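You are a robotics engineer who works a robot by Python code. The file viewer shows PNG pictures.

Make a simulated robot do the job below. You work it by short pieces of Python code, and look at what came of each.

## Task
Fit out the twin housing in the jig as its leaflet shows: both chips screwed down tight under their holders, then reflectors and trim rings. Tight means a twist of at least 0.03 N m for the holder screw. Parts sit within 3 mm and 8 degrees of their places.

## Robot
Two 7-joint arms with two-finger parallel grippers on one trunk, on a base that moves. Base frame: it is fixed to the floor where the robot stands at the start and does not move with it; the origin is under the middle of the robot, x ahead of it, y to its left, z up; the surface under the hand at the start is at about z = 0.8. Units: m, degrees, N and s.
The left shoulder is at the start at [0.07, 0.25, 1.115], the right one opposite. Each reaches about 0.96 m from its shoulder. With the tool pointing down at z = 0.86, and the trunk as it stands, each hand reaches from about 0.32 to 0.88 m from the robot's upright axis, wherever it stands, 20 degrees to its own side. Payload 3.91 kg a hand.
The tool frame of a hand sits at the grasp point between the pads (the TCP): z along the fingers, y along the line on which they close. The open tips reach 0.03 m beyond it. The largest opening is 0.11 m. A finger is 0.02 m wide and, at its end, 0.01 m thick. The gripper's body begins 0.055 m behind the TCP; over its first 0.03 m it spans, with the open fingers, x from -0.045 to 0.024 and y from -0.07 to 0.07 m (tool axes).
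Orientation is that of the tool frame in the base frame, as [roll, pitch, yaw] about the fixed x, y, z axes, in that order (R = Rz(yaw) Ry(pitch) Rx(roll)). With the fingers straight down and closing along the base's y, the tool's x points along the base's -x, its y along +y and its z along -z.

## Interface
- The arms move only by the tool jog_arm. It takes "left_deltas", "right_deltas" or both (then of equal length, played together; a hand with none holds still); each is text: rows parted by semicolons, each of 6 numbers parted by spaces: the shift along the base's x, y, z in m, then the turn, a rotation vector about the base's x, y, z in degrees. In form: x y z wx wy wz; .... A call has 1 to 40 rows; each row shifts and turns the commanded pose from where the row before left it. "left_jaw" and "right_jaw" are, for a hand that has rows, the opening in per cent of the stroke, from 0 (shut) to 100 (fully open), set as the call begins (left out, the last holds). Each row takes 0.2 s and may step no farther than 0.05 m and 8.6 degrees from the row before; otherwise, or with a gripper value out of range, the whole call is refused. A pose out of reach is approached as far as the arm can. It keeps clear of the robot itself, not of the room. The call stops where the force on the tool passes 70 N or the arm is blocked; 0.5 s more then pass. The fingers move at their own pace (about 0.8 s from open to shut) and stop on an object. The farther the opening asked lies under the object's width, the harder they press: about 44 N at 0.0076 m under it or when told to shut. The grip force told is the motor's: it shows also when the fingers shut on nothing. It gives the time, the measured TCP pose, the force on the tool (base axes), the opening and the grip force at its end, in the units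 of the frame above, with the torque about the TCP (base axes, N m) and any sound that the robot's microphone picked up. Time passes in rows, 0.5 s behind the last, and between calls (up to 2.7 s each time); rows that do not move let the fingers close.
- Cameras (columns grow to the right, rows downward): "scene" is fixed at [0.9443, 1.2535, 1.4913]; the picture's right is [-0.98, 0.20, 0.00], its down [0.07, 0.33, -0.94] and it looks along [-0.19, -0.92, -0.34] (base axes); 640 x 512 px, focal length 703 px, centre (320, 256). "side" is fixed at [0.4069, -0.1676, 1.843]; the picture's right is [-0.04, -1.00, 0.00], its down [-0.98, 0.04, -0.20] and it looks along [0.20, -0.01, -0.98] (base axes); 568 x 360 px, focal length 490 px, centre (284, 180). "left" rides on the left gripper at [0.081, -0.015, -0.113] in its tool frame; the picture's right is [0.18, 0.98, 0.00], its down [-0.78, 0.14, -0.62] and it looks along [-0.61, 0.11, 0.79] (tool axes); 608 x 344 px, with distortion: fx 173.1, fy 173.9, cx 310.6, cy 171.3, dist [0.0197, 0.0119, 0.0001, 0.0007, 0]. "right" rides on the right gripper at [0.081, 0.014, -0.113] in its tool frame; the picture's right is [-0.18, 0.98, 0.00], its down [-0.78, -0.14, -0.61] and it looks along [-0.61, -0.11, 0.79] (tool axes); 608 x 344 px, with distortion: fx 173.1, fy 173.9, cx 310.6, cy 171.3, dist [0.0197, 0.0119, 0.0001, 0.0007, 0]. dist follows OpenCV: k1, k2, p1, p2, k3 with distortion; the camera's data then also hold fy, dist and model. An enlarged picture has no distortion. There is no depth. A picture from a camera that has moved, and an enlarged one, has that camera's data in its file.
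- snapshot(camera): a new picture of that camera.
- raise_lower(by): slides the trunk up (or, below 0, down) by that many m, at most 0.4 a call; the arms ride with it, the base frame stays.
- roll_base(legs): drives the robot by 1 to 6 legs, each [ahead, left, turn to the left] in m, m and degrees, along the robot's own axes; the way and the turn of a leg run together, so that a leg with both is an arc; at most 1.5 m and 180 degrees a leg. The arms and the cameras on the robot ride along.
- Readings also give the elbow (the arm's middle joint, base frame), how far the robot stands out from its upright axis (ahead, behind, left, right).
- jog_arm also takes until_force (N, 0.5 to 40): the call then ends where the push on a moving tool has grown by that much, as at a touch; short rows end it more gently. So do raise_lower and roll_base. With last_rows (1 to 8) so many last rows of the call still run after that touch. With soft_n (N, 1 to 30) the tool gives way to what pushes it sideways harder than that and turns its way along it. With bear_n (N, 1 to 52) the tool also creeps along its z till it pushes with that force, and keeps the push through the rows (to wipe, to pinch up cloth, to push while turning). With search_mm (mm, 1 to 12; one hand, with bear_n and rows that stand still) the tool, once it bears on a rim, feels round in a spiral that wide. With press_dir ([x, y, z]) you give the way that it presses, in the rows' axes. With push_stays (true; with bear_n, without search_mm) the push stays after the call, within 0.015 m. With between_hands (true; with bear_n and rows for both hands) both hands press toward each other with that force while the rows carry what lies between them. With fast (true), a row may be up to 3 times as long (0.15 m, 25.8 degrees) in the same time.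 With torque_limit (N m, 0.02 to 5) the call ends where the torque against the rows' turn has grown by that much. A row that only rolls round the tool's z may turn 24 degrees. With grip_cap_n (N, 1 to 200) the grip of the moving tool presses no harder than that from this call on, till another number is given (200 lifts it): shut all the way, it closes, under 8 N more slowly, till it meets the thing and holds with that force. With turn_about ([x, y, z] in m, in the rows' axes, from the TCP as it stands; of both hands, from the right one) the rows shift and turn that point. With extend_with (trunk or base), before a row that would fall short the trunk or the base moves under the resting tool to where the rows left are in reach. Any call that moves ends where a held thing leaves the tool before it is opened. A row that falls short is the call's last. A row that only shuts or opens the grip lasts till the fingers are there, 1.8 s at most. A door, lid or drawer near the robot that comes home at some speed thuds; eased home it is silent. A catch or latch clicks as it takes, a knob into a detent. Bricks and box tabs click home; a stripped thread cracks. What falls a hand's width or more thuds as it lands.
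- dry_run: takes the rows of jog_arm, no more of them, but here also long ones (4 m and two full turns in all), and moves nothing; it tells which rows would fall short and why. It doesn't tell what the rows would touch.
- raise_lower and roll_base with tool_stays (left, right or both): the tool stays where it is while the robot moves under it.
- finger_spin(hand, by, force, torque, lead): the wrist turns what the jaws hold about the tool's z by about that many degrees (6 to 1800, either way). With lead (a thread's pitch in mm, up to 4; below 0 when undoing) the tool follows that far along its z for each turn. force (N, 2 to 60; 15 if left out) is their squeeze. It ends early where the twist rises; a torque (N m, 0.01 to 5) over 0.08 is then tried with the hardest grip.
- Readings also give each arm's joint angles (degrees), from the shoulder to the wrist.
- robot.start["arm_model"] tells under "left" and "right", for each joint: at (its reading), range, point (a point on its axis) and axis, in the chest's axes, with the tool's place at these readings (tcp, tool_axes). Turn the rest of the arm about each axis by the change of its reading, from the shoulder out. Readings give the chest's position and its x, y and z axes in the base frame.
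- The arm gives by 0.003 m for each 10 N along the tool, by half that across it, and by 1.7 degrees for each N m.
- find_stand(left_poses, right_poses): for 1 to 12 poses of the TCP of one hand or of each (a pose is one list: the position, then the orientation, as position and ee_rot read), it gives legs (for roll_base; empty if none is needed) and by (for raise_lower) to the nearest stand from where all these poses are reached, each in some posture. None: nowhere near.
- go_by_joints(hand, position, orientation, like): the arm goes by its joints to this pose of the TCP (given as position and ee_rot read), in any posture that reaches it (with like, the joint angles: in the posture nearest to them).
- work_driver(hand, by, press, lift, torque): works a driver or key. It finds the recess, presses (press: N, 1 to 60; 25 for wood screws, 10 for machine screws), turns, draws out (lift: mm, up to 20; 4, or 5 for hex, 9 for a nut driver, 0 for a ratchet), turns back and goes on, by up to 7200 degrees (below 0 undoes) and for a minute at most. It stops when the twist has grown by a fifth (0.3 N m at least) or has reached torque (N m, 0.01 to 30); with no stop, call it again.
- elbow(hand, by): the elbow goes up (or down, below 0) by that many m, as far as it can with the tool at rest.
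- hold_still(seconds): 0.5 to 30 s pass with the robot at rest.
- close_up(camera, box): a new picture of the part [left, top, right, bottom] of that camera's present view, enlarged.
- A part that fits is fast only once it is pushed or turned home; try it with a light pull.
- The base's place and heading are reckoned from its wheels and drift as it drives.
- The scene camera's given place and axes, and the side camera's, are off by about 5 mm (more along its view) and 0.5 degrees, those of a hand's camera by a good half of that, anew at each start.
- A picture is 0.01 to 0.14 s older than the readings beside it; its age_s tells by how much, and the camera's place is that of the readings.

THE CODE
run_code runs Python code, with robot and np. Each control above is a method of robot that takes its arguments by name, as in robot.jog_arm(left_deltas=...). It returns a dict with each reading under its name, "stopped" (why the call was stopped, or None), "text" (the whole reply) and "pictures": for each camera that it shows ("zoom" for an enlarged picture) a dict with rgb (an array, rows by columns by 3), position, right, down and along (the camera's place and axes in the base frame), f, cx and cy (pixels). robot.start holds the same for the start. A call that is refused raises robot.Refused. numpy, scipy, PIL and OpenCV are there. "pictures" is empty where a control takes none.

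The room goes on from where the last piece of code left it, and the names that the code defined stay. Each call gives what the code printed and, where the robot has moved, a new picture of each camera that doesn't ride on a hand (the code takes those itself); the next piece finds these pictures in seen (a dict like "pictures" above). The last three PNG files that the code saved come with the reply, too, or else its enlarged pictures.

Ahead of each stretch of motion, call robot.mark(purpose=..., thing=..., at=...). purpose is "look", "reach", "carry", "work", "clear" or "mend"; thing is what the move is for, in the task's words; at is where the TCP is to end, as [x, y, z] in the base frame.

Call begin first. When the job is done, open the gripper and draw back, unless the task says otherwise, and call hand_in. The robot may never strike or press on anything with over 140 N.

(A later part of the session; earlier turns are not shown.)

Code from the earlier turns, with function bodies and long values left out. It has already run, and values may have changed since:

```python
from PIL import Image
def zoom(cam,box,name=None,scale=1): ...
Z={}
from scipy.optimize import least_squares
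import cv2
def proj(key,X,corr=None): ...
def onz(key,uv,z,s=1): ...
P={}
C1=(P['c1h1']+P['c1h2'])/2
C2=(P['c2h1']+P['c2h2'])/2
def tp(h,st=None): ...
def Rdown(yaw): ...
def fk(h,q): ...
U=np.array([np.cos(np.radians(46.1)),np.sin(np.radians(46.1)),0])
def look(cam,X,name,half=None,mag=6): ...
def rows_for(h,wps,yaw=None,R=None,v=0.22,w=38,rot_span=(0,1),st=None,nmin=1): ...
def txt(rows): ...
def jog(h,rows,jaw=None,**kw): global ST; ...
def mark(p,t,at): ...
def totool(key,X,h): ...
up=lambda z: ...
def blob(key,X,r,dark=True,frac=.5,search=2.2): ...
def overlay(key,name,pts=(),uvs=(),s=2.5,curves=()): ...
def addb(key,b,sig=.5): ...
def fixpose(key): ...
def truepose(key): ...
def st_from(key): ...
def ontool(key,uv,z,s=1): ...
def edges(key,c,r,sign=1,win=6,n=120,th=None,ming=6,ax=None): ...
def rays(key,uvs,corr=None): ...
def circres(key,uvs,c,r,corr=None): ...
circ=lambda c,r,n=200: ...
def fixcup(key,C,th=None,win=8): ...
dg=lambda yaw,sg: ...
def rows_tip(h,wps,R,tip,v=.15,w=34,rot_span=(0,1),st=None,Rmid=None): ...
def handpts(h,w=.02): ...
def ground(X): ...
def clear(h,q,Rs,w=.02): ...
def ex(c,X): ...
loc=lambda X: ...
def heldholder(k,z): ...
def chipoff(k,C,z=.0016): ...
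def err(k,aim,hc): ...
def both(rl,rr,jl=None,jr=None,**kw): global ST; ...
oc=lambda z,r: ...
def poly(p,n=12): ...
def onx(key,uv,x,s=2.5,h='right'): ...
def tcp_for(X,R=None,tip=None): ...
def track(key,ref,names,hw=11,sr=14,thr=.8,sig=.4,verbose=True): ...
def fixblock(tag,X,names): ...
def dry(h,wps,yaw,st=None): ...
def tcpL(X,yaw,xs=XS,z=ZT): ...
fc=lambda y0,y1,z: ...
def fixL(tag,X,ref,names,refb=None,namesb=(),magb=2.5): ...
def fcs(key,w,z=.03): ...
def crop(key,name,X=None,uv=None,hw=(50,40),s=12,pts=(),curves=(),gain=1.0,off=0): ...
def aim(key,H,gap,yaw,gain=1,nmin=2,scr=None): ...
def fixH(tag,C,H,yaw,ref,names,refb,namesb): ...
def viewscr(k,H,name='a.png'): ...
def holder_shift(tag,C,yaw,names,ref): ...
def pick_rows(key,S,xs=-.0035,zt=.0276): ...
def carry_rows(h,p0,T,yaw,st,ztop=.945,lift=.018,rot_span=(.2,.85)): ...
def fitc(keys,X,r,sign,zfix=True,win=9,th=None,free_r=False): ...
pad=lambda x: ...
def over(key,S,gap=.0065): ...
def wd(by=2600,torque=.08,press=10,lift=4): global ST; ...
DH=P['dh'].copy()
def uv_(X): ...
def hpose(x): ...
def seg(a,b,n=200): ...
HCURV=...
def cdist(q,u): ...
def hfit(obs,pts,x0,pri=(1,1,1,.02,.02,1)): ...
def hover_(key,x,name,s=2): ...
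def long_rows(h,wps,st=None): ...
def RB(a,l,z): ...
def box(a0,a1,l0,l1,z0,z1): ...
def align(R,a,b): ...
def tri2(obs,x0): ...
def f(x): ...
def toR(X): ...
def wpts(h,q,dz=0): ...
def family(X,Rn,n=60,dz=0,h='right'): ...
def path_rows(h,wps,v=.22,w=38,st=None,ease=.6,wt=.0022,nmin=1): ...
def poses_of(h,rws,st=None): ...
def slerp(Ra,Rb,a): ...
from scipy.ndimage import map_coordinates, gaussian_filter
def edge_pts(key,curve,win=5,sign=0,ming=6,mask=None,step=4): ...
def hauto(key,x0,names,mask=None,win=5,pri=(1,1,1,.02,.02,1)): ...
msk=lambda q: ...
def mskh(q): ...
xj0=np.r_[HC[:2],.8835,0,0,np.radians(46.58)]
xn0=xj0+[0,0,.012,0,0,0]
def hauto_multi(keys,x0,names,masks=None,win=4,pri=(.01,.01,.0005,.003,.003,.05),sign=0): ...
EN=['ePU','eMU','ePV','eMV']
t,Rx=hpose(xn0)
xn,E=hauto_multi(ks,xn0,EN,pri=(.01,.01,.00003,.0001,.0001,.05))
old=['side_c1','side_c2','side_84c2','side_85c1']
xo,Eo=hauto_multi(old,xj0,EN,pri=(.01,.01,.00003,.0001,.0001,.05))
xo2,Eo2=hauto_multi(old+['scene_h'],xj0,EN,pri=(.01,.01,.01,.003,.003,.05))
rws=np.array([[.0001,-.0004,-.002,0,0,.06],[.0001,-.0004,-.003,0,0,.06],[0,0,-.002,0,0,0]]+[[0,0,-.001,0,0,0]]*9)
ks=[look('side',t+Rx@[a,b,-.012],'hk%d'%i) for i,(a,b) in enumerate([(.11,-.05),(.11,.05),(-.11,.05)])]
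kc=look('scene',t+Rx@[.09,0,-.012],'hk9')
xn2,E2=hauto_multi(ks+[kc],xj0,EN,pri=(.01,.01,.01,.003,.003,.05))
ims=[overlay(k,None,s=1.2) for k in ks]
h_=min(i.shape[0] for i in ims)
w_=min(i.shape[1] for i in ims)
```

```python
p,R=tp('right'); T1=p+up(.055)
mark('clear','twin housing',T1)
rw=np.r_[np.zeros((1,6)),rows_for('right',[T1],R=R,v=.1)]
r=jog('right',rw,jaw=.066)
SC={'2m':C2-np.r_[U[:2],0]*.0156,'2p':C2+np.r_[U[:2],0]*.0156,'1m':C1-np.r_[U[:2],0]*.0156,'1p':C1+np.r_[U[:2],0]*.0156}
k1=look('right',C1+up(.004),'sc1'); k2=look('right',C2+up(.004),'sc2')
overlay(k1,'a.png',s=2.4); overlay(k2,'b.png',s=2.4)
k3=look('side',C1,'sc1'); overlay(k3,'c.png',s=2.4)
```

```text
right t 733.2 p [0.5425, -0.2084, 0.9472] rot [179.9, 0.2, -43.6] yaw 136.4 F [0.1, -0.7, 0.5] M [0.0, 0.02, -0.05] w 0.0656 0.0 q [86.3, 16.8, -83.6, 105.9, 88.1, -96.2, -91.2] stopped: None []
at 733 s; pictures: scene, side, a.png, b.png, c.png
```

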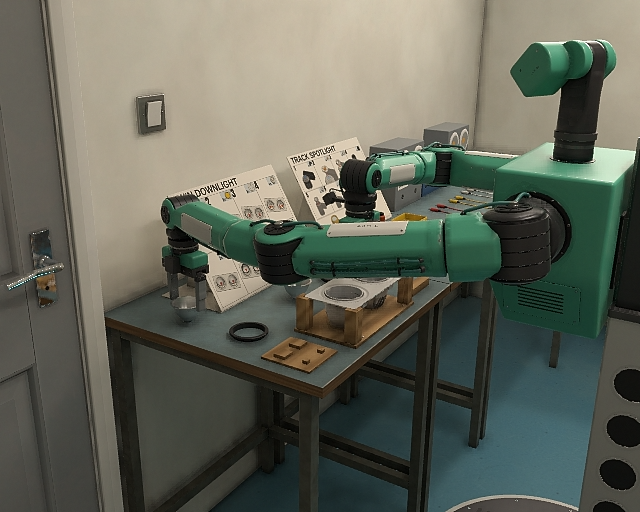

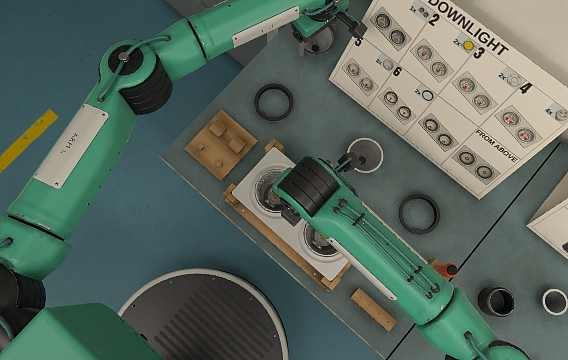

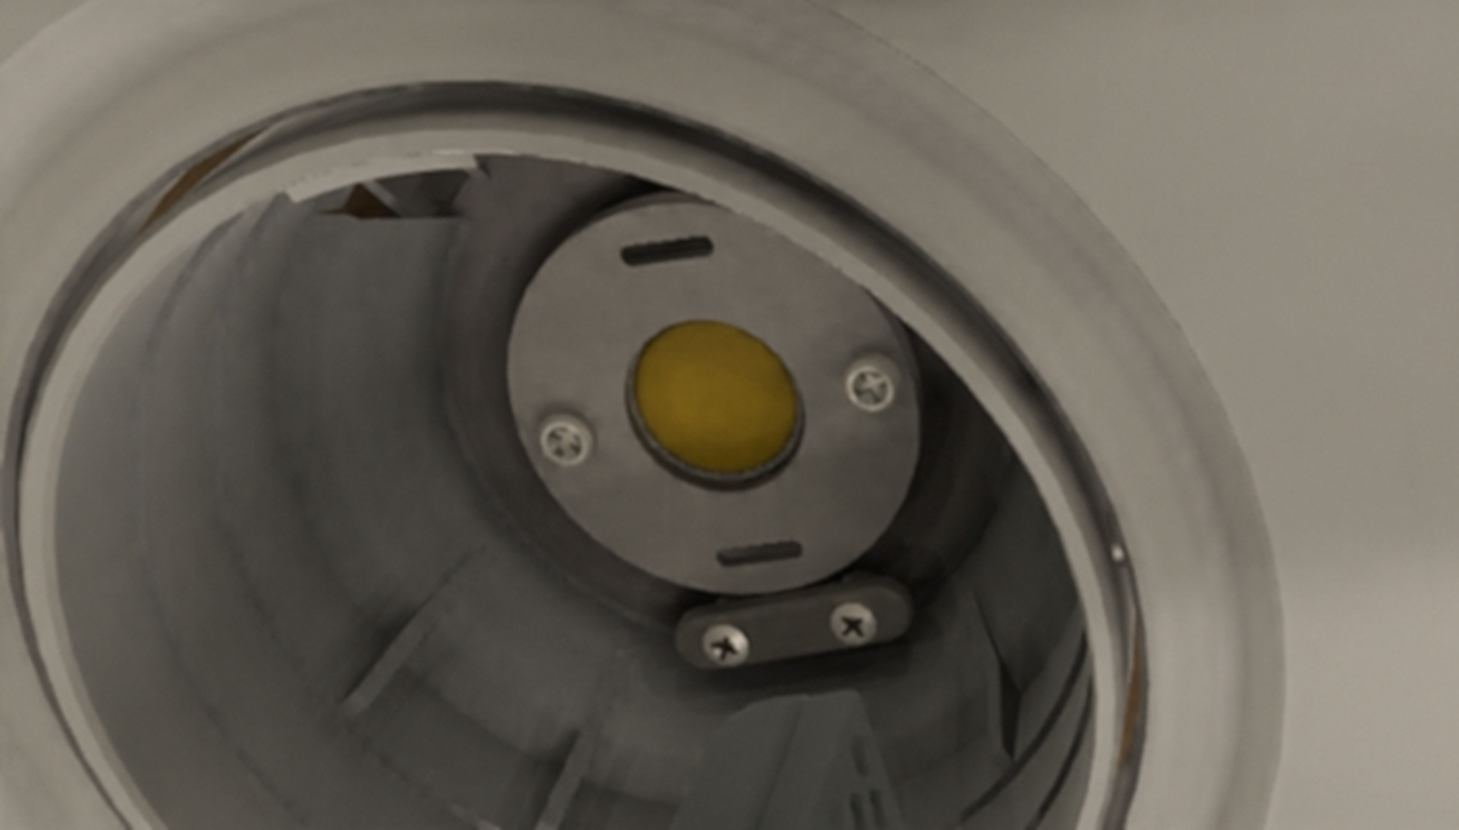

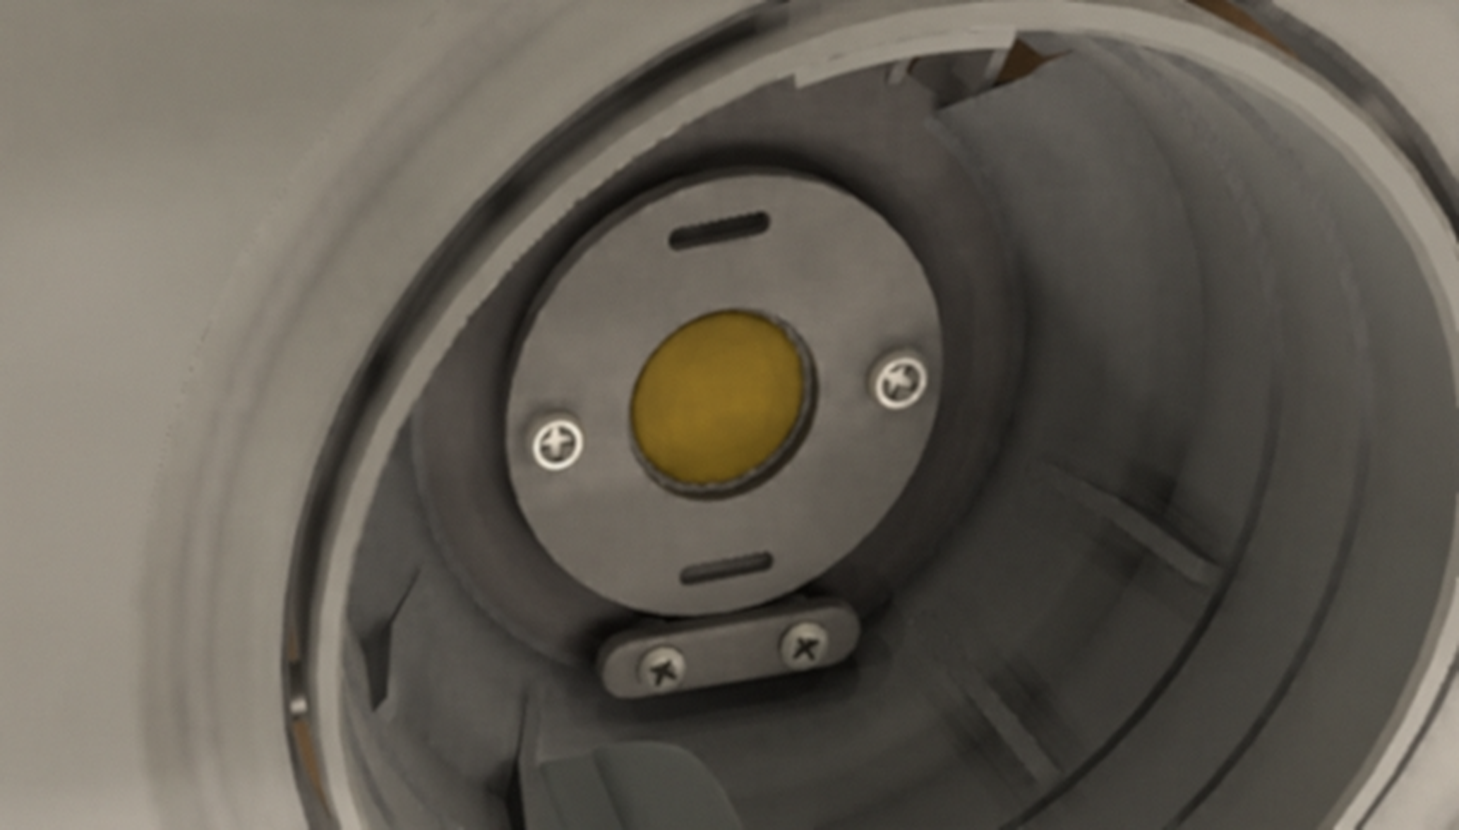

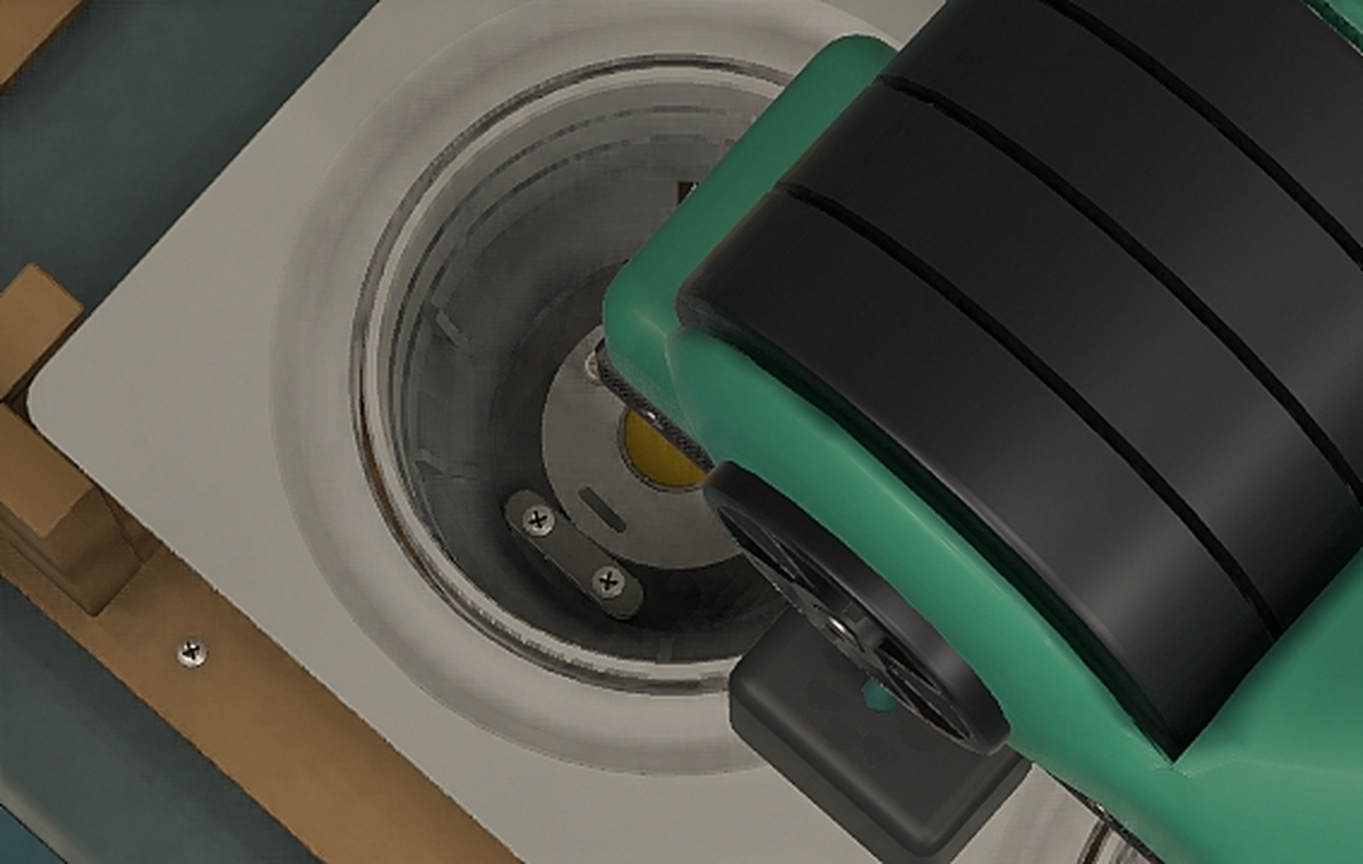

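```python
def rect(keys,X,hw=.004,n=160):
    g=np.linspace(-hw,hw,n); xx,yy=np.meshgrid(g,-g); pts=np.c_[X[0]+xx.ravel(),X[1]+yy.ravel(),np.full(n*n,X[2])]
    acc=0
    for k in keys:
        q=proj(k,pts); acc=acc+map_coordinates(Z[k]['rgb'].astype(float).mean(2),[q[:,1]-.5,q[:,0]-.5],order=3).reshape(n,n)
    return acc/len(keys)
ka=[k1]+[look('right',C1+up(.004),'sc1_%d'%i) for i in range(5)]; kb=[k2]+[look('right',C2+up(.004),'sc2_%d'%i) for i in range(5)]
zs=.8315
cen={'2m':(kb,(901,382)),'2p':(kb,(557,444)),'1m':(ka,(869,388)),'1p':(ka,(564,443))}
stopyaw={'2m':49.1,'2p':-27.7,'1m':-49.1,'1p':69.1}
ims=[]
for nme,(kk,uv) in cen.items():
    X=onz(kk[0],np.array(uv)/2.4,zs); im=rect(kk,X,hw=.0035,n=330)
    a=np.radians(np.arange(0,360,2)); out=[]
    for rr in (.0008,.001,.0012,.0014):
        v=map_coordinates(im,[164.5-np.sin(a)*rr/.0035*165,164.5+np.cos(a)*rr/.0035*165],order=1); c4=(v*np.exp(4j*a)).mean(); out.append((round(np.degrees(np.angle(c4))/4%90,1),round(abs(c4),1)))
    print(nme,X.round(4),out,'stop yaw mod 90',round(stopyaw[nme]%90,1))
    ims.append(np.clip((im-im.min())/(im.max()-im.min())*255,0,255).astype(np.uint8))
Image.fromarray(np.hstack(ims)).save('a.png')
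```

```text
2m [ 0.4868 -0.2653  0.8315] [(np.float64(53.8), np.float64(4.0)), (np.float64(60.0), np.float64(2.7)), (np.float64(74.0), np.float64(1.8)), (np.float64(81.1), np.float64(1.0))] stop yaw mod 90 49.1
2p [ 0.5081 -0.2428  0.8315] [(np.float64(42.3), np.float64(1.4)), (np.float64(47.7), np.float64(5.7)), (np.float64(49.6), np.float64(6.9)), (np.float64(53.3), np.float64(2.4))] stop yaw mod 90 62.3
1m [ 0.5755 -0.1716  0.8315] [(np.float64(18.1), np.float64(4.4)), (np.float64(14.3), np.float64(5.4)), (np.float64(12.4), np.float64(5.1)), (np.float64(11.9), np.float64(3.1))] stop yaw mod 90 40.9
1p [ 0.5967 -0.1491  0.8315] [(np.float64(46.0), np.float64(4.8)), (np.float64(49.0), np.float64(7.3)), (np.float64(50.8), np.float64(7.3)), (np.float64(51.4), np.float64(4.9))] stop yaw mod 90 69.1
at 733 s; pictures: a.png
```

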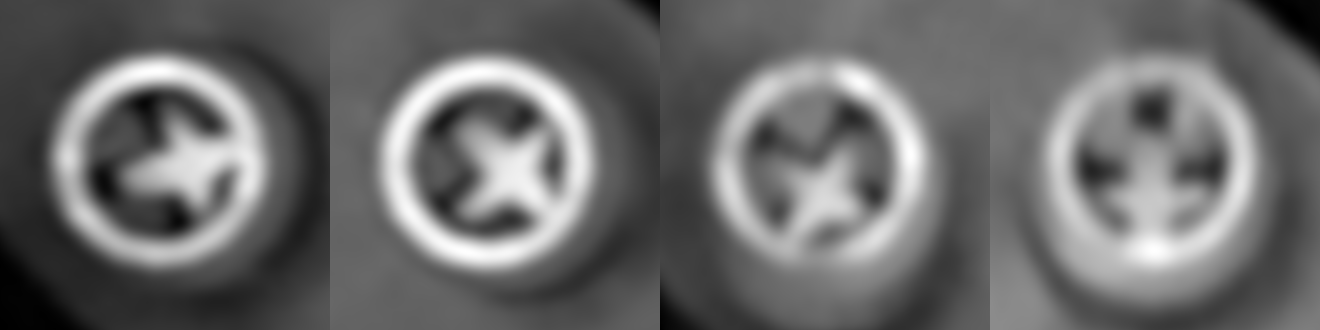

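```python
YD=112.4; HD=np.r_[DH[:2],1.022]
p,R=tp('right')
rw=rows_for('right',[p+up(.04)+(HD-p)*[.15,.15,0],np.r_[(p+(HD-p)*.7)[:2],1.03],HD],yaw=YD,v=.2,w=35)
print(len(rw),robot.dry_run(right_deltas=txt(rw))['text'])
mark('mend','screwdriver, to check the last holder screw',np.r_[DH[:2],.934])
r=jog('right',rw,jaw=.046)
kd=look('right',DH+up(.06),'dg1',mag=2.6)
overlay(kd,'a.png',s=2.2,pts=[P[n] for n in ['db1','db2','db3','db4','db5','db6']],curves=[np.array([DH+up(z) for z in np.linspace(0,.088,20)])])
```

```text
10 every row is in reach
right t 736.4 p [0.4173, -0.4596, 1.0214] rot [-179.7, 0.0, -67.2] yaw 112.8 F [-0.7, -0.4, 0.5] M [-0.02, -0.01, 0.01] w 0.0454 0.0 q [94.6, 48.7, -81.1, 103.8, 95.9, -100.9, -100.4] stopped: None []
at 736 s; pictures: scene, side, a.png
```

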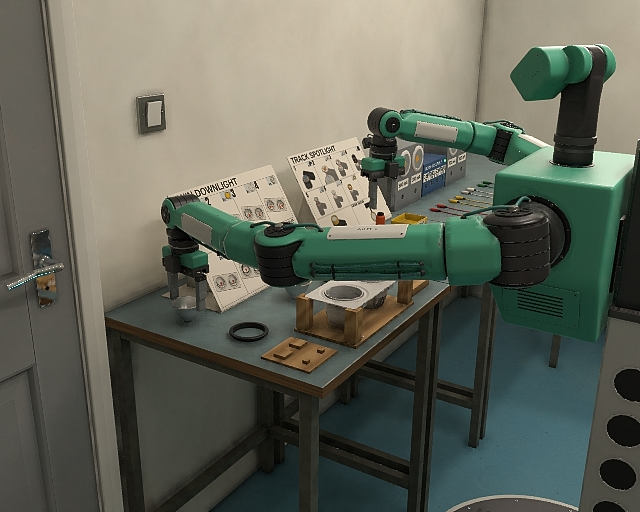

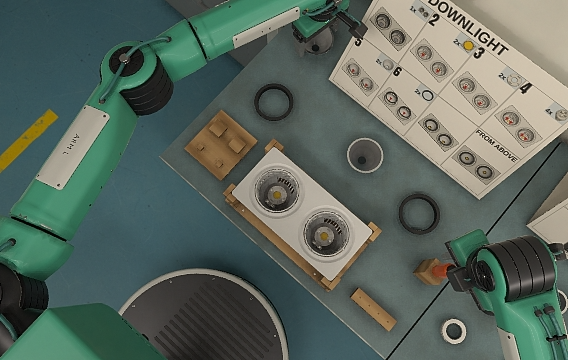

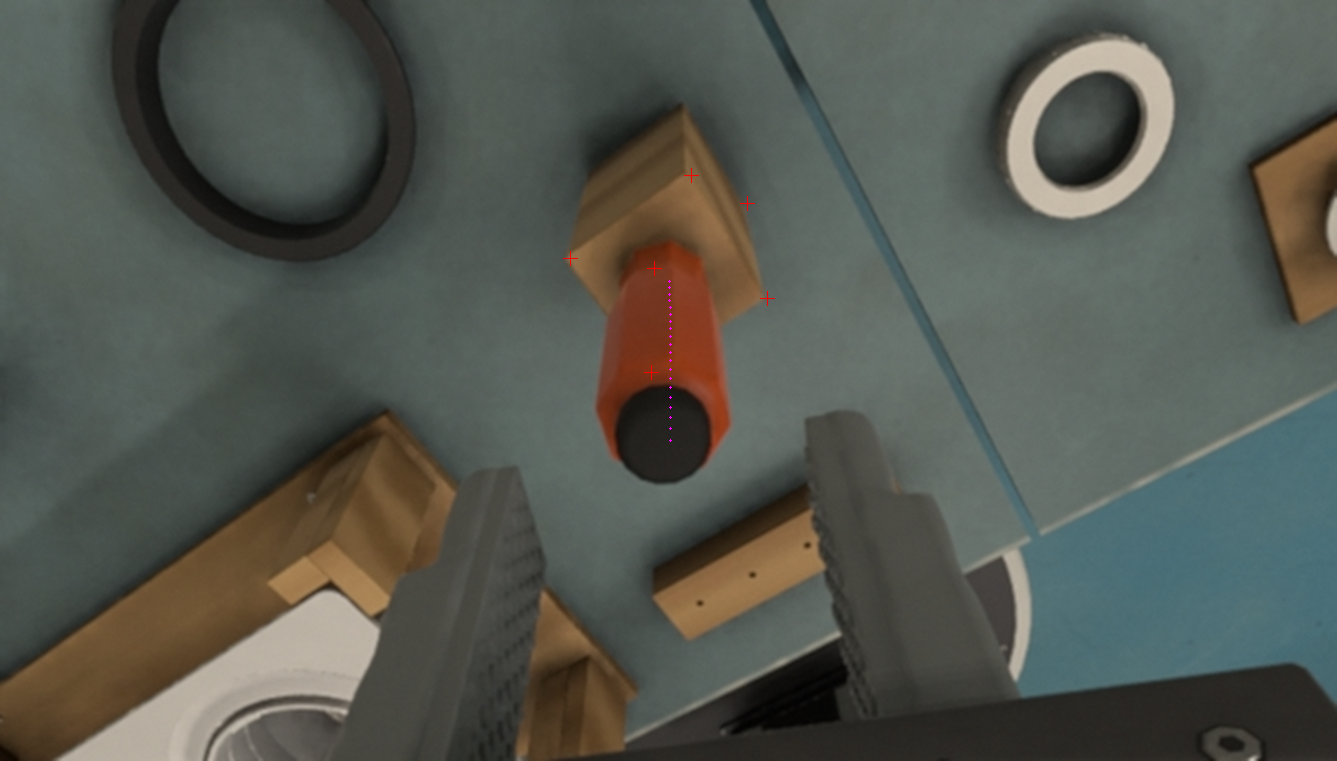

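```python
Xc=onz(kd,np.array([664,435])/2.2,.971); print('cap',Xc,totool(kd,Xc,'right')*1000, 'true',truepose(kd)[0])
for n,uv in {'db6':(690,174),'db1':(569,257),'db3':(765,297)}.items(): print(n,(onz(kd,np.array(uv)/2.2,P[n][2])-P[n])*1000)
k1=look('side',C1,'n_c1'); k2=look('side',C2,'n_c2')
xo3,_=hauto_multi([k1,k2],xj0,EN,pri=(.01,.01,.00003,.0001,.0001,.05))
im1=crop(k1,None,X=C1+up(.004),hw=(75,70),s=4,gain=1.4); im2=crop(k2,None,X=C2+up(.004),hw=(75,70),s=4,gain=1.4)
im3=crop('side_85c1',None,X=C1+up(.004),hw=(75,70),s=4,gain=1.4); 
try: im4=crop('side_93',None,X=C2+up(.004),hw=(75,70),s=4,gain=1.4)
except Exception as e: im4=im3*0
if im4.shape!=im3.shape: im4=im3*0
Image.fromarray(np.vstack([np.hstack([im1,im2]),np.hstack([im3,im4])])).save('a.png')
```

```text
cap [ 0.4183 -0.4605  0.971 ] [ 0.7063 -0.4813 50.875 ] true [ 0.4174 -0.4603  1.0219]
db6 [ 0.3506 -0.2314  0.    ]
db1 [ 0.4341 -0.3262  0.    ]
db3 [ 0.827  -0.2807  0.    ]
{('side_n_c1', 'ePU'): 52, ('side_n_c1', 'ePV'): 28, ('side_n_c1', 'eMV'): 30, ('side_n_c2', 'eMU'): 62, ('side_n_c2', 'ePV'): 23, ('side_n_c2', 'eMV'): 34} med 0.25 [ 540.5 -207.   884.9] [-0.   -0.   46.57]
crop origin 210 111 s 4
crop origin 209 111 s 4
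crop origin 210 111 s 4
crop origin 209 111 s 4
at 736 s; pictures: a.png
```

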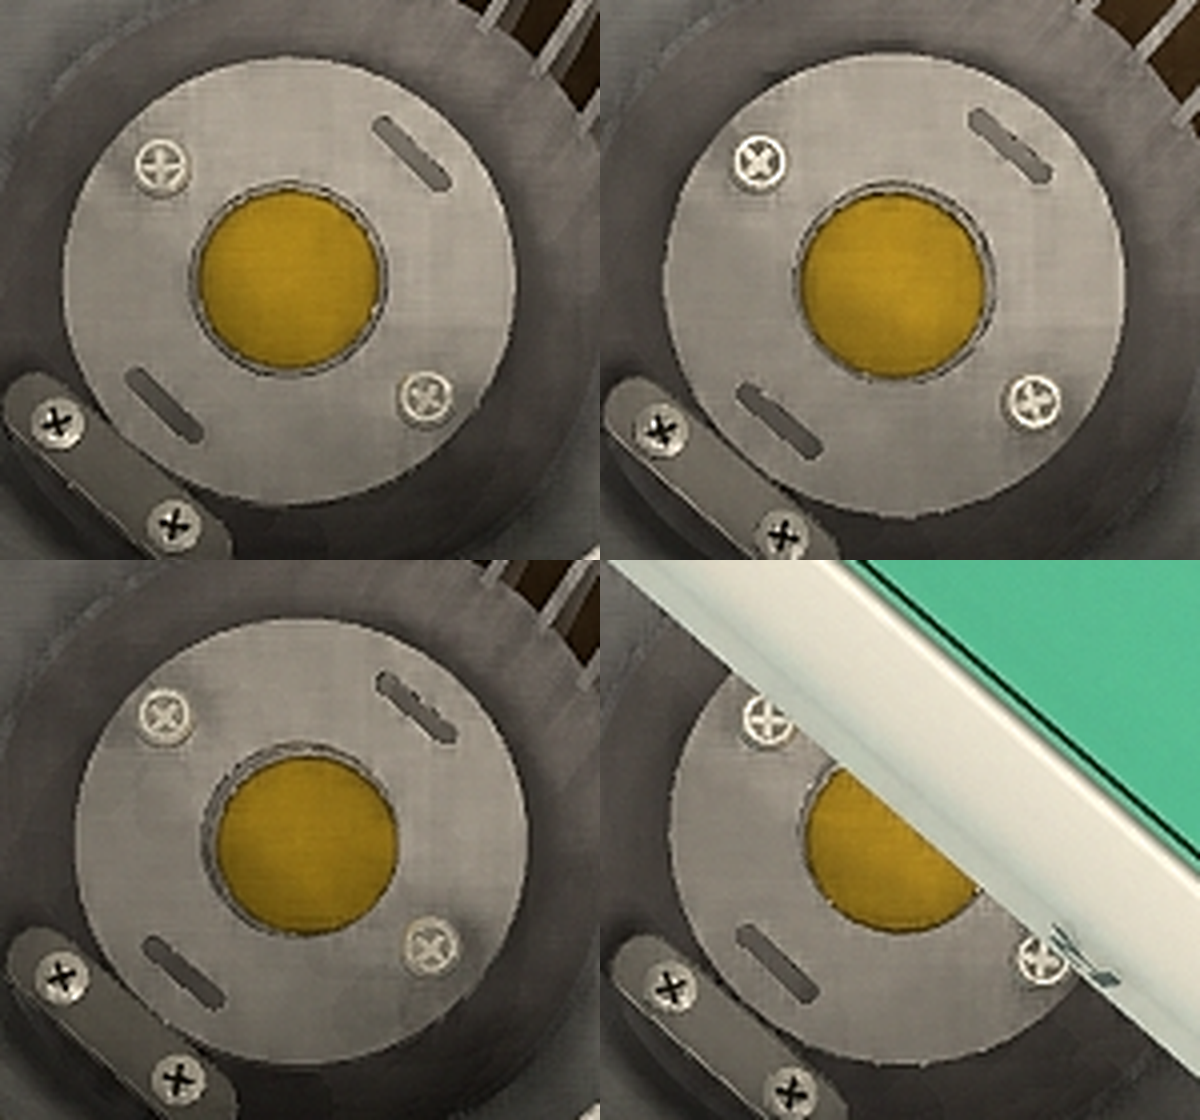

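```python
SP={'2m':np.array([.4866,-.2656,.8315]),'2p':np.array([.5078,-.2431,.8315]),'1m':np.array([.5752,-.1719,.8315]),'1p':np.array([.5964,-.1494,.8315])}
keys=['side_84c2','side_85c1','right_85a','right_86a','right_87a','side_88','right_88a','right_89a','right_90a','right_91a','right_92a','side_93','right_93a','right_94a','right_95a','right_96a','right_97a','right_98a','right_99a','right_100a','side_n_c1','side_n_c2']
def vis(k,X):
    u,v=proj(k,X); H,W=Z[k]['rgb'].shape[:2]; return 10<u<W-10 and 10<v<H-10
for grp,fn in ((('2m','2p'),'a.png'),(('1m','1p'),'b.png')):
    rowsI=[]
    for nme in grp:
        tl=[]
        for k in keys:
            if k in Z and vis(k,SP[nme]):
                im=rect([k],SP[nme],hw=.0055,n=190); im=np.clip((im-im.min())/(im.max()-im.min())*255,0,255).astype(np.uint8); im=cv2.cvtColor(im,cv2.COLOR_GRAY2RGB)
                cv2.putText(im,nme+' '+k,(2,14),0,.45,(255,0,0),1); tl.append(im)
        while len(tl)%7: tl.append(np.zeros((190,190,3),np.uint8))
        rowsI+=[np.hstack(tl[i:i+7]) for i in range(0,len(tl),7)]
    Image.fromarray(np.vstack(rowsI)).save(fn)
```

```text
at 736 s; pictures: a.png, b.png
```

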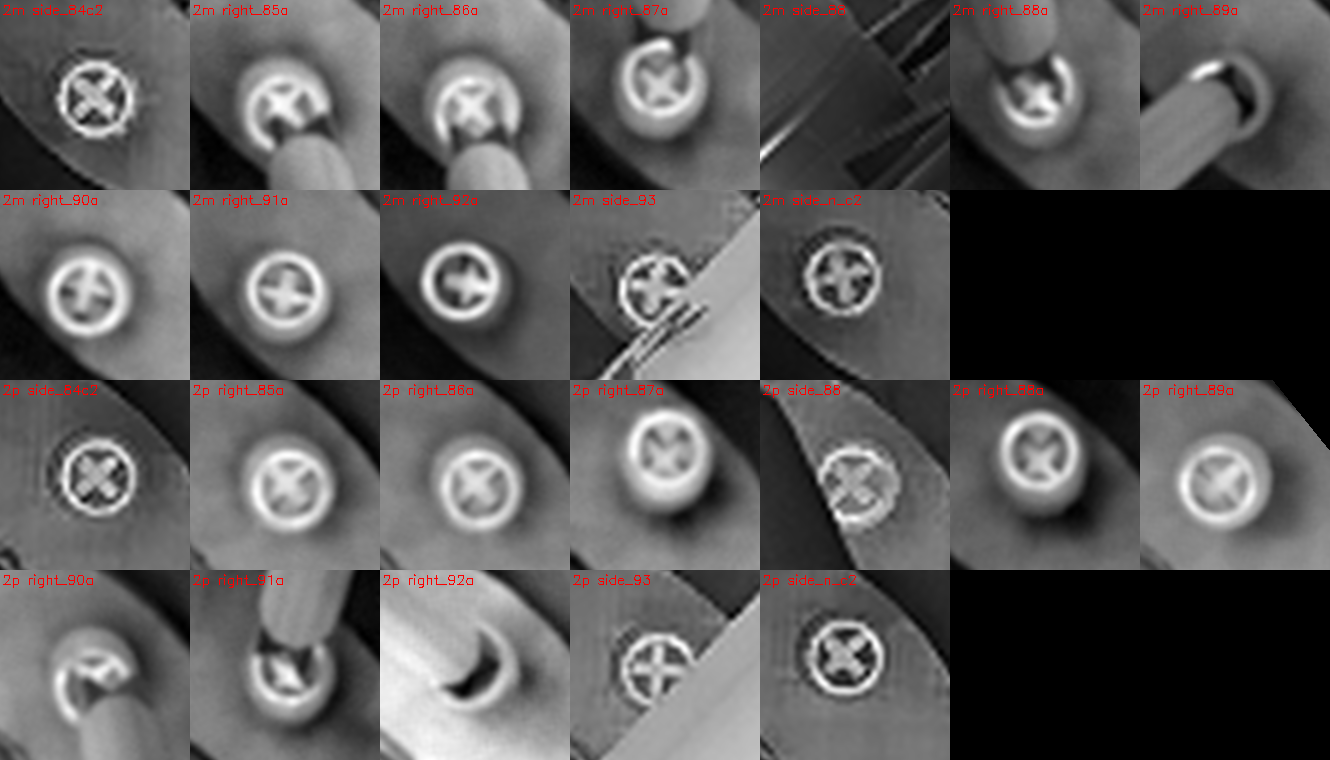

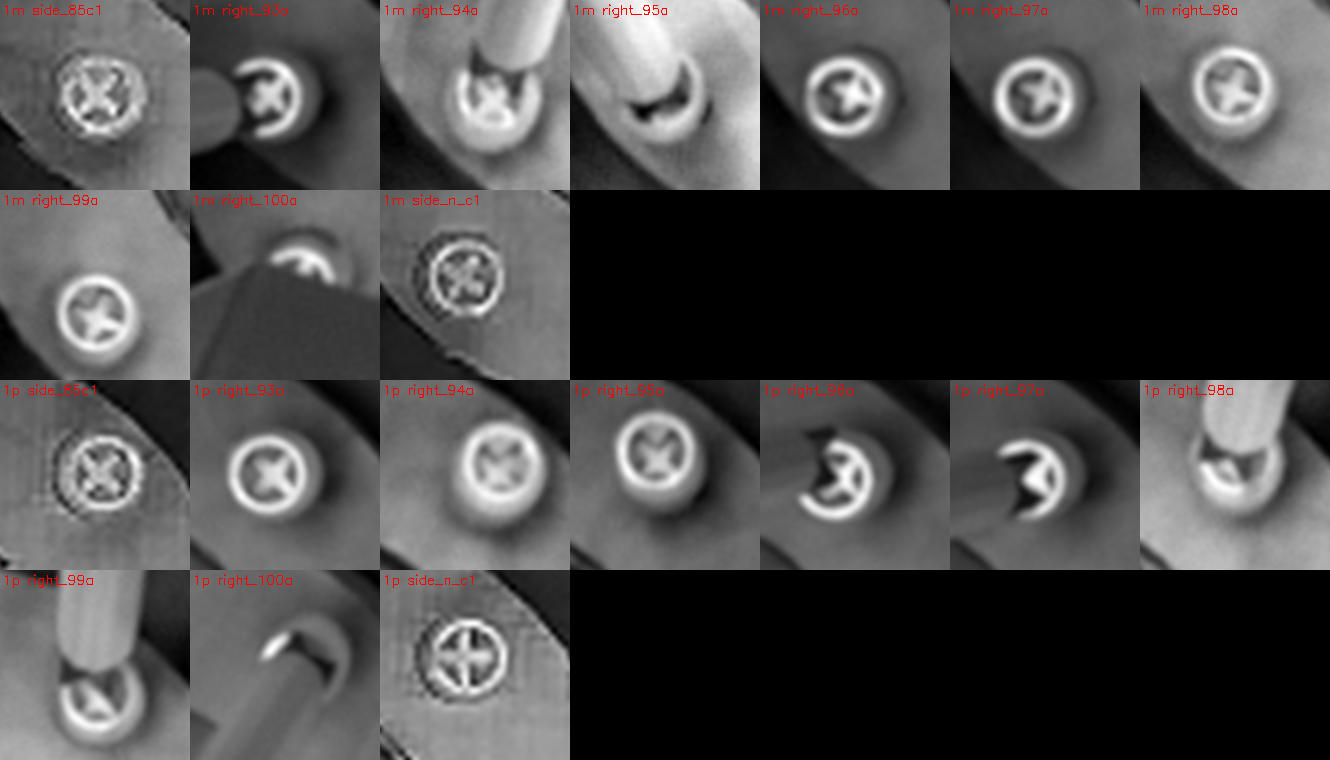

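```python
import types
fn=[n for n,v in globals().items() if isinstance(v,types.FunctionType)]; print(fn)
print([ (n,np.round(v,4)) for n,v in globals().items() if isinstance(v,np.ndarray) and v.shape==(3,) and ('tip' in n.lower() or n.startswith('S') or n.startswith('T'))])
import linecache
srcs=[(k,''.join(v[2])) for k,v in linecache.cache.items() if len(v)>2 and any('work_driver' in l for l in v[2])]
print([(k,len(s)) for k,s in srcs])
```

```text
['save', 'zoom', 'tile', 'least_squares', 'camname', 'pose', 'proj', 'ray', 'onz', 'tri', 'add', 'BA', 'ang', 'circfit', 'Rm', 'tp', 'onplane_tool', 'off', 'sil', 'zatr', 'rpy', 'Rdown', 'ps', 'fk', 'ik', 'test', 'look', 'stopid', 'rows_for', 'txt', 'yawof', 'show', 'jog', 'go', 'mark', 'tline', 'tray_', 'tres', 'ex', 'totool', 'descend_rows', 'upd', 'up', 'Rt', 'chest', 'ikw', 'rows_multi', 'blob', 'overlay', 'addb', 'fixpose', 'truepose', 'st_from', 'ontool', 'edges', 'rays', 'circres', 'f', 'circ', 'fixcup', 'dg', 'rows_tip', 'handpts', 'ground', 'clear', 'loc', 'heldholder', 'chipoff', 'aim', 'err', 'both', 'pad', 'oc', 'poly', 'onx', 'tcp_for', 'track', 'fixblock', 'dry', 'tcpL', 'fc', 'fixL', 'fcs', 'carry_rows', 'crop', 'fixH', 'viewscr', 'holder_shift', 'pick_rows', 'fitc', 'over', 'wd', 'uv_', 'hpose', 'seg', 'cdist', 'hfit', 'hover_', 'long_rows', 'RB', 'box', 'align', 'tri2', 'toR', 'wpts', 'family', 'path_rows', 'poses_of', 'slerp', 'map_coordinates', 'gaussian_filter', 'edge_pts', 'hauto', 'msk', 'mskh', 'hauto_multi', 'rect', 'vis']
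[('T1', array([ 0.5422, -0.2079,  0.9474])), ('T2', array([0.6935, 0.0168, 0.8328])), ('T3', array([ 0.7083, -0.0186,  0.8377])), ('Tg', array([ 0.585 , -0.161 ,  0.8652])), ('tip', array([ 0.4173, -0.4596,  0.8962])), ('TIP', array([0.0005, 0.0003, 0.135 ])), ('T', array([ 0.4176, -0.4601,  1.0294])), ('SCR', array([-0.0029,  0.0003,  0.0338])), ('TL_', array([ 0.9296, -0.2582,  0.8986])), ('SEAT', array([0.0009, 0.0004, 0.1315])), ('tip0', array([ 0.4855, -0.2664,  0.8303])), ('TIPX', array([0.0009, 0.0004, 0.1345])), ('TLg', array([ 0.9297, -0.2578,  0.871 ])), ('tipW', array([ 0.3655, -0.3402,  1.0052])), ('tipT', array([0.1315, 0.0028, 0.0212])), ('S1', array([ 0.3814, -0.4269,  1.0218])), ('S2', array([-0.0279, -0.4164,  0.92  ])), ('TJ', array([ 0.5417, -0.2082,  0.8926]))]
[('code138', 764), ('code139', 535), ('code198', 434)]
at 736 s; pictures: none, as the robot has not moved
```

```python
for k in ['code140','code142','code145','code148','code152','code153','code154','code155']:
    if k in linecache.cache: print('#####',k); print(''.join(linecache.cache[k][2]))
print({n:P[n].round(4) for n in ['S11','S12','S21','S22','c1s1','c1s2','c2s1','c2s2','T12'] if n in P})
```

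```text
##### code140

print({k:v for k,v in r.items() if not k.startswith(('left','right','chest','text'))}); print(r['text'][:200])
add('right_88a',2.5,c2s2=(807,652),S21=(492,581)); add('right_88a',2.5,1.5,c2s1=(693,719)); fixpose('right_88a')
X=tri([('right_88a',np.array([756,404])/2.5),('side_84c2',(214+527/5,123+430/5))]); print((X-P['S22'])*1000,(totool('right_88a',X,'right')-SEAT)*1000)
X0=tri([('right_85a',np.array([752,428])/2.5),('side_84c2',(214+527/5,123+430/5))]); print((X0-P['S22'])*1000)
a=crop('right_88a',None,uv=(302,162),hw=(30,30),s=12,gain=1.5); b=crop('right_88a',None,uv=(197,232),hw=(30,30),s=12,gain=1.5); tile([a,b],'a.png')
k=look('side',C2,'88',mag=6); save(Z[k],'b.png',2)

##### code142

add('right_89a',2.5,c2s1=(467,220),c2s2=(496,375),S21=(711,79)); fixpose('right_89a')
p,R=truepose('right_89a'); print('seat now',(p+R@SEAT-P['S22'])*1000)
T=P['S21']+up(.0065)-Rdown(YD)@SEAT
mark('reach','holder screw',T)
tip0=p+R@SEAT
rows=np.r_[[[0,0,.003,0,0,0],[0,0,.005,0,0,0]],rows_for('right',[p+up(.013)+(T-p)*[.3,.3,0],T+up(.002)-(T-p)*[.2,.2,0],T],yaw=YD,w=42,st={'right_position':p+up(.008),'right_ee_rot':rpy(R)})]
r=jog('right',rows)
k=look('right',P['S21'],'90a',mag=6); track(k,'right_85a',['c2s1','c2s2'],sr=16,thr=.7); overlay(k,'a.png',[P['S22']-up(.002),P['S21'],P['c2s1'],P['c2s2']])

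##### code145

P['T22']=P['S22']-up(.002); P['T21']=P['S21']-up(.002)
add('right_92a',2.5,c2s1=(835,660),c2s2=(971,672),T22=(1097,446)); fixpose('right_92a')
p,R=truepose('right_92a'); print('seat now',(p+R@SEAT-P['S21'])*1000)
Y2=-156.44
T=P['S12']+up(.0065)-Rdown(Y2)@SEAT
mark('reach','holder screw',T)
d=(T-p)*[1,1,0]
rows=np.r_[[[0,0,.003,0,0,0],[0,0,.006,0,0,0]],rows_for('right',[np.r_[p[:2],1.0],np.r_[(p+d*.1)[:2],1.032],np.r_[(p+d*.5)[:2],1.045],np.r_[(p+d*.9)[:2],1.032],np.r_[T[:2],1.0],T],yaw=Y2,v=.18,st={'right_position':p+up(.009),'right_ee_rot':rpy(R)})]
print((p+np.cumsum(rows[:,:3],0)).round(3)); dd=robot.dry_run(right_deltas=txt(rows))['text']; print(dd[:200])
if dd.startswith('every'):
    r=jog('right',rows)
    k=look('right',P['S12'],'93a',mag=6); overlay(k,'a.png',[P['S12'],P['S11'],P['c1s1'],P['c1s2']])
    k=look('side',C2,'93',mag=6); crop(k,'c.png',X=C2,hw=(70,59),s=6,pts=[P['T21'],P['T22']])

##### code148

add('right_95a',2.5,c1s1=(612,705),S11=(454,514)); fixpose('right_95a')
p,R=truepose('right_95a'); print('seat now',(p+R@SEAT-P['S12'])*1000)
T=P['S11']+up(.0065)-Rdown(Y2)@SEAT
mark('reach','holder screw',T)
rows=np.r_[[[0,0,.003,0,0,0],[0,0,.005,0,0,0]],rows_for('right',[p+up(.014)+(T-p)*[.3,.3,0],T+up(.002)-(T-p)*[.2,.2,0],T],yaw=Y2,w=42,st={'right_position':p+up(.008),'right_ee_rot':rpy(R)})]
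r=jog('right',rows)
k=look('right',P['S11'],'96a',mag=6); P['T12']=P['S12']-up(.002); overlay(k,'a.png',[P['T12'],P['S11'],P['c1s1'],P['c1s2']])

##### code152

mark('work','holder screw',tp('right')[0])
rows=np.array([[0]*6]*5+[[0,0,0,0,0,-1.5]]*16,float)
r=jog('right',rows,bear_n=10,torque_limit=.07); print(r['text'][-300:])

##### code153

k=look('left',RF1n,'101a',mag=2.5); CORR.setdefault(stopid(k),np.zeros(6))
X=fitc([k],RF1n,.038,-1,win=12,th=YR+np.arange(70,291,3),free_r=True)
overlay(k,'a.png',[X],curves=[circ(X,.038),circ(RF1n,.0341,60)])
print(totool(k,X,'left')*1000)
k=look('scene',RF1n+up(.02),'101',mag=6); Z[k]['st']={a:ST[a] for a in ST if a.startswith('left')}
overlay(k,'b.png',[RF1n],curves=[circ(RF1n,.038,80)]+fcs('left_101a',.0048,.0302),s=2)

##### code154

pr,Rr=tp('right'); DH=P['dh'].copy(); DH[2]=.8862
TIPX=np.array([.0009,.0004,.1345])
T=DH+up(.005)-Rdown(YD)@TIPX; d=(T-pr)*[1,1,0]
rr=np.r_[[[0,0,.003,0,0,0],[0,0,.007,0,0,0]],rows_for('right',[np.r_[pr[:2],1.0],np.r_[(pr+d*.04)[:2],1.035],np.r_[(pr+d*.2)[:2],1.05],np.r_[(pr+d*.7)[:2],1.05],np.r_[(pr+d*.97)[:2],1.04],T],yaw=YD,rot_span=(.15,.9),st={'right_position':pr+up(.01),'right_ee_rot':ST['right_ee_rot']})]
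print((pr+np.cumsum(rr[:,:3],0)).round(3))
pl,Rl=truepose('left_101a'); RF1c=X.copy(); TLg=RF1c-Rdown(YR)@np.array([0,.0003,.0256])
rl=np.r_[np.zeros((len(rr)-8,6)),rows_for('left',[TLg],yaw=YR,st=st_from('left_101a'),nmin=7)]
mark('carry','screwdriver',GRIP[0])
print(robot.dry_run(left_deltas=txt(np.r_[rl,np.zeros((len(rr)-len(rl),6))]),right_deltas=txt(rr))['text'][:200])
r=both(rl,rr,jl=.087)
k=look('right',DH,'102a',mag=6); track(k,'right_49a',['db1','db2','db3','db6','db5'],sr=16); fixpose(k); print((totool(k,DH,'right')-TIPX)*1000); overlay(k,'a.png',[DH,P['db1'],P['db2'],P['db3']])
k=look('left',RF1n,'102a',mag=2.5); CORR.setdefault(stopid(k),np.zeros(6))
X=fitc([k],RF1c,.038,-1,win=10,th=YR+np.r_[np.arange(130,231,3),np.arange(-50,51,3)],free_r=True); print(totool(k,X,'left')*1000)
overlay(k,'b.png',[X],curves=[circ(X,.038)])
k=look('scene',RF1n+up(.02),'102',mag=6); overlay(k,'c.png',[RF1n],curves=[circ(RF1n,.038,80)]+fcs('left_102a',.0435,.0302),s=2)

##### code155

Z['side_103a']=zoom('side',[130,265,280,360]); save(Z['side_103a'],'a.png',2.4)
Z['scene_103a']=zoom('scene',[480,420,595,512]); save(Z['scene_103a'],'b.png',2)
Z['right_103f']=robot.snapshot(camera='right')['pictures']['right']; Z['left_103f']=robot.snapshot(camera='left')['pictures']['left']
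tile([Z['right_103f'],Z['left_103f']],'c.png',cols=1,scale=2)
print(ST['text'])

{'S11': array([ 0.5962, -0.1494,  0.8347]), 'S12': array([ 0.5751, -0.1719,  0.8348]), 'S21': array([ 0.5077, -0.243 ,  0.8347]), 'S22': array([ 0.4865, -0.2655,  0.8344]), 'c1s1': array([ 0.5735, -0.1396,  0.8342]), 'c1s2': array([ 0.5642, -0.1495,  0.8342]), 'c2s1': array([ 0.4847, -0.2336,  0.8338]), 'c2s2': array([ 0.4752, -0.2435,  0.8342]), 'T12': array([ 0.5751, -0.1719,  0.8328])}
at 736 s; pictures: none, as the robot has not moved
```

```python
p,R=truepose(kd); d=np.r_[(Xc-p)[:2],.9342-p[2]]; print(d*1000)
pr,Rr=tp('right')
mark('mend','screwdriver, to check the holder screws',pr+d)
rw=rows_for('right',[pr+d*[.8,.8,.35],pr+d],R=Rdown(YD)@R.T@Rr,v=.11)
r=jog('right',rw,jaw=.038)
r=jog('right',np.zeros((1,6)),jaw=0,grip_cap_n=200)
k=look('right',DH+up(.02),'dg2',mag=3); overlay(k,'a.png',s=2.2,pts=[P[n] for n in ['db1','db2','db3','db6']])
```

```text
[  0.9222  -0.1991 -87.6734]
right t 737.9 p [0.4165, -0.4601, 0.9323] rot [179.9, -0.3, -67.8] yaw 112.2 F [0.0, 0.7, 0.7] M [-0.03, 0.03, -0.02] w 0.0375 0.0 q [86.6, 49.6, -83.9, 105.6, 88.4, -93.9, -100.0] stopped: None []
right t 738.6 p [0.417, -0.4608, 0.9324] rot [179.9, -0.2, -67.8] yaw 112.2 F [1.0, -0.7, 0.7] M [-0.02, -0.04, 0.04] w 0.0246 44.4 q [86.6, 49.5, -83.8, 105.5, 88.5, -94.0, -100.0] stopped: None []
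at 739 s; pictures: scene, side, a.png
```

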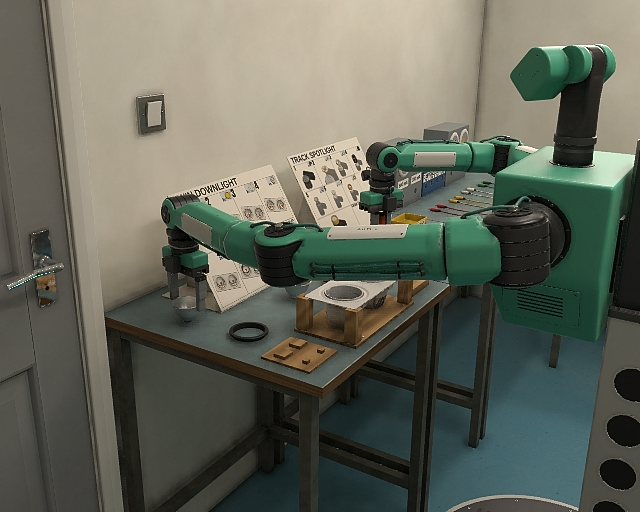

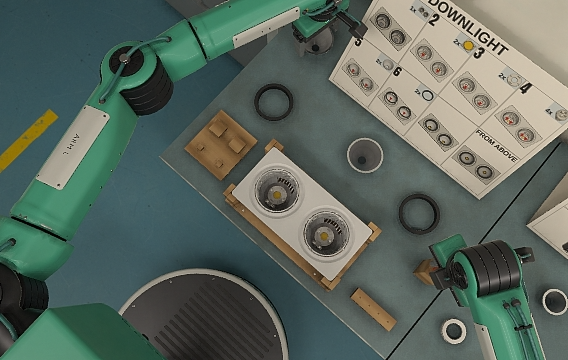

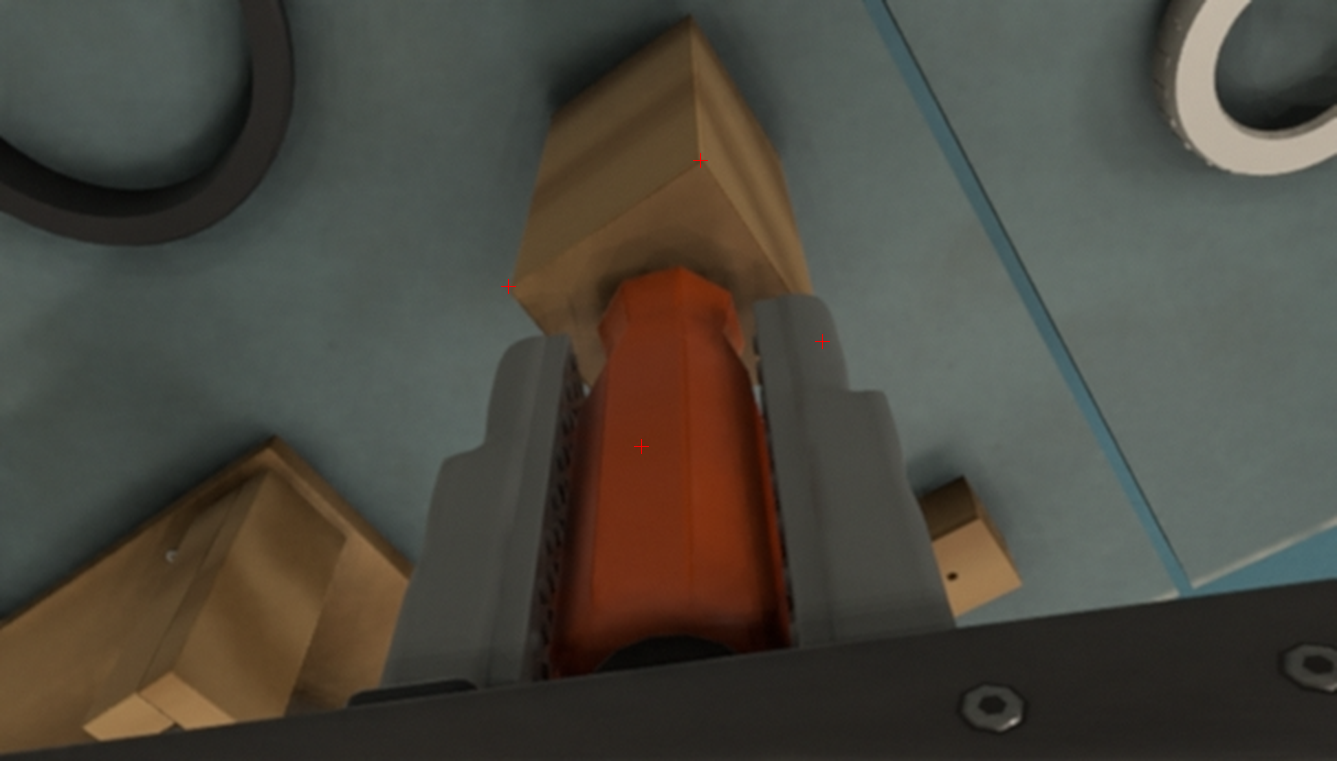

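```python
dHs=np.array([-.0005,.0004,0])
SN={'2m':P['S22']+dHs,'2p':P['S21']+dHs,'1m':P['S12']+dHs,'1p':P['S11']+dHs}
for n in SN: SN[n][2]=.8326
for n in ['c1s1','c1s2','c2s1','c2s2']: P[n+'n']=P[n]+dHs
TIP2=np.array([.0003,.0002,.1329])
p,R=tp('right'); T=SN['2m']+up(.0065)-Rdown(YD)@TIP2; d=(T-p)*[1,1,0]
rw=rows_for('right',[p+up(.05),np.r_[p[:2],1.024],np.r_[(p+d*.08)[:2],1.043],np.r_[(p+d*.5)[:2],1.05],np.r_[(p+d*.92)[:2],1.04],np.r_[T[:2],1.005],T],R=R,v=.17)
print((p+np.cumsum(rw[:,:3],0)).round(3)); dd=robot.dry_run(right_deltas=txt(rw))['text']; print(dd)
```

```text
[[ 0.417 -0.461  0.945]
 [ 0.417 -0.461  0.962]
 [ 0.417 -0.461  0.984]
 [ 0.417 -0.461  1.01 ]
 [ 0.419 -0.455  1.036]
 [ 0.428 -0.43   1.046]
 [ 0.438 -0.401  1.049]
 [ 0.449 -0.369  1.05 ]
 [ 0.46  -0.338  1.049]
 [ 0.471 -0.307  1.046]
 [ 0.479 -0.284  1.041]
 [ 0.484 -0.27   1.025]
 [ 0.486 -0.265  1.002]
 [ 0.486 -0.265  0.985]
 [ 0.486 -0.265  0.972]]
every row is in reach
at 739 s; pictures: scene, side
```

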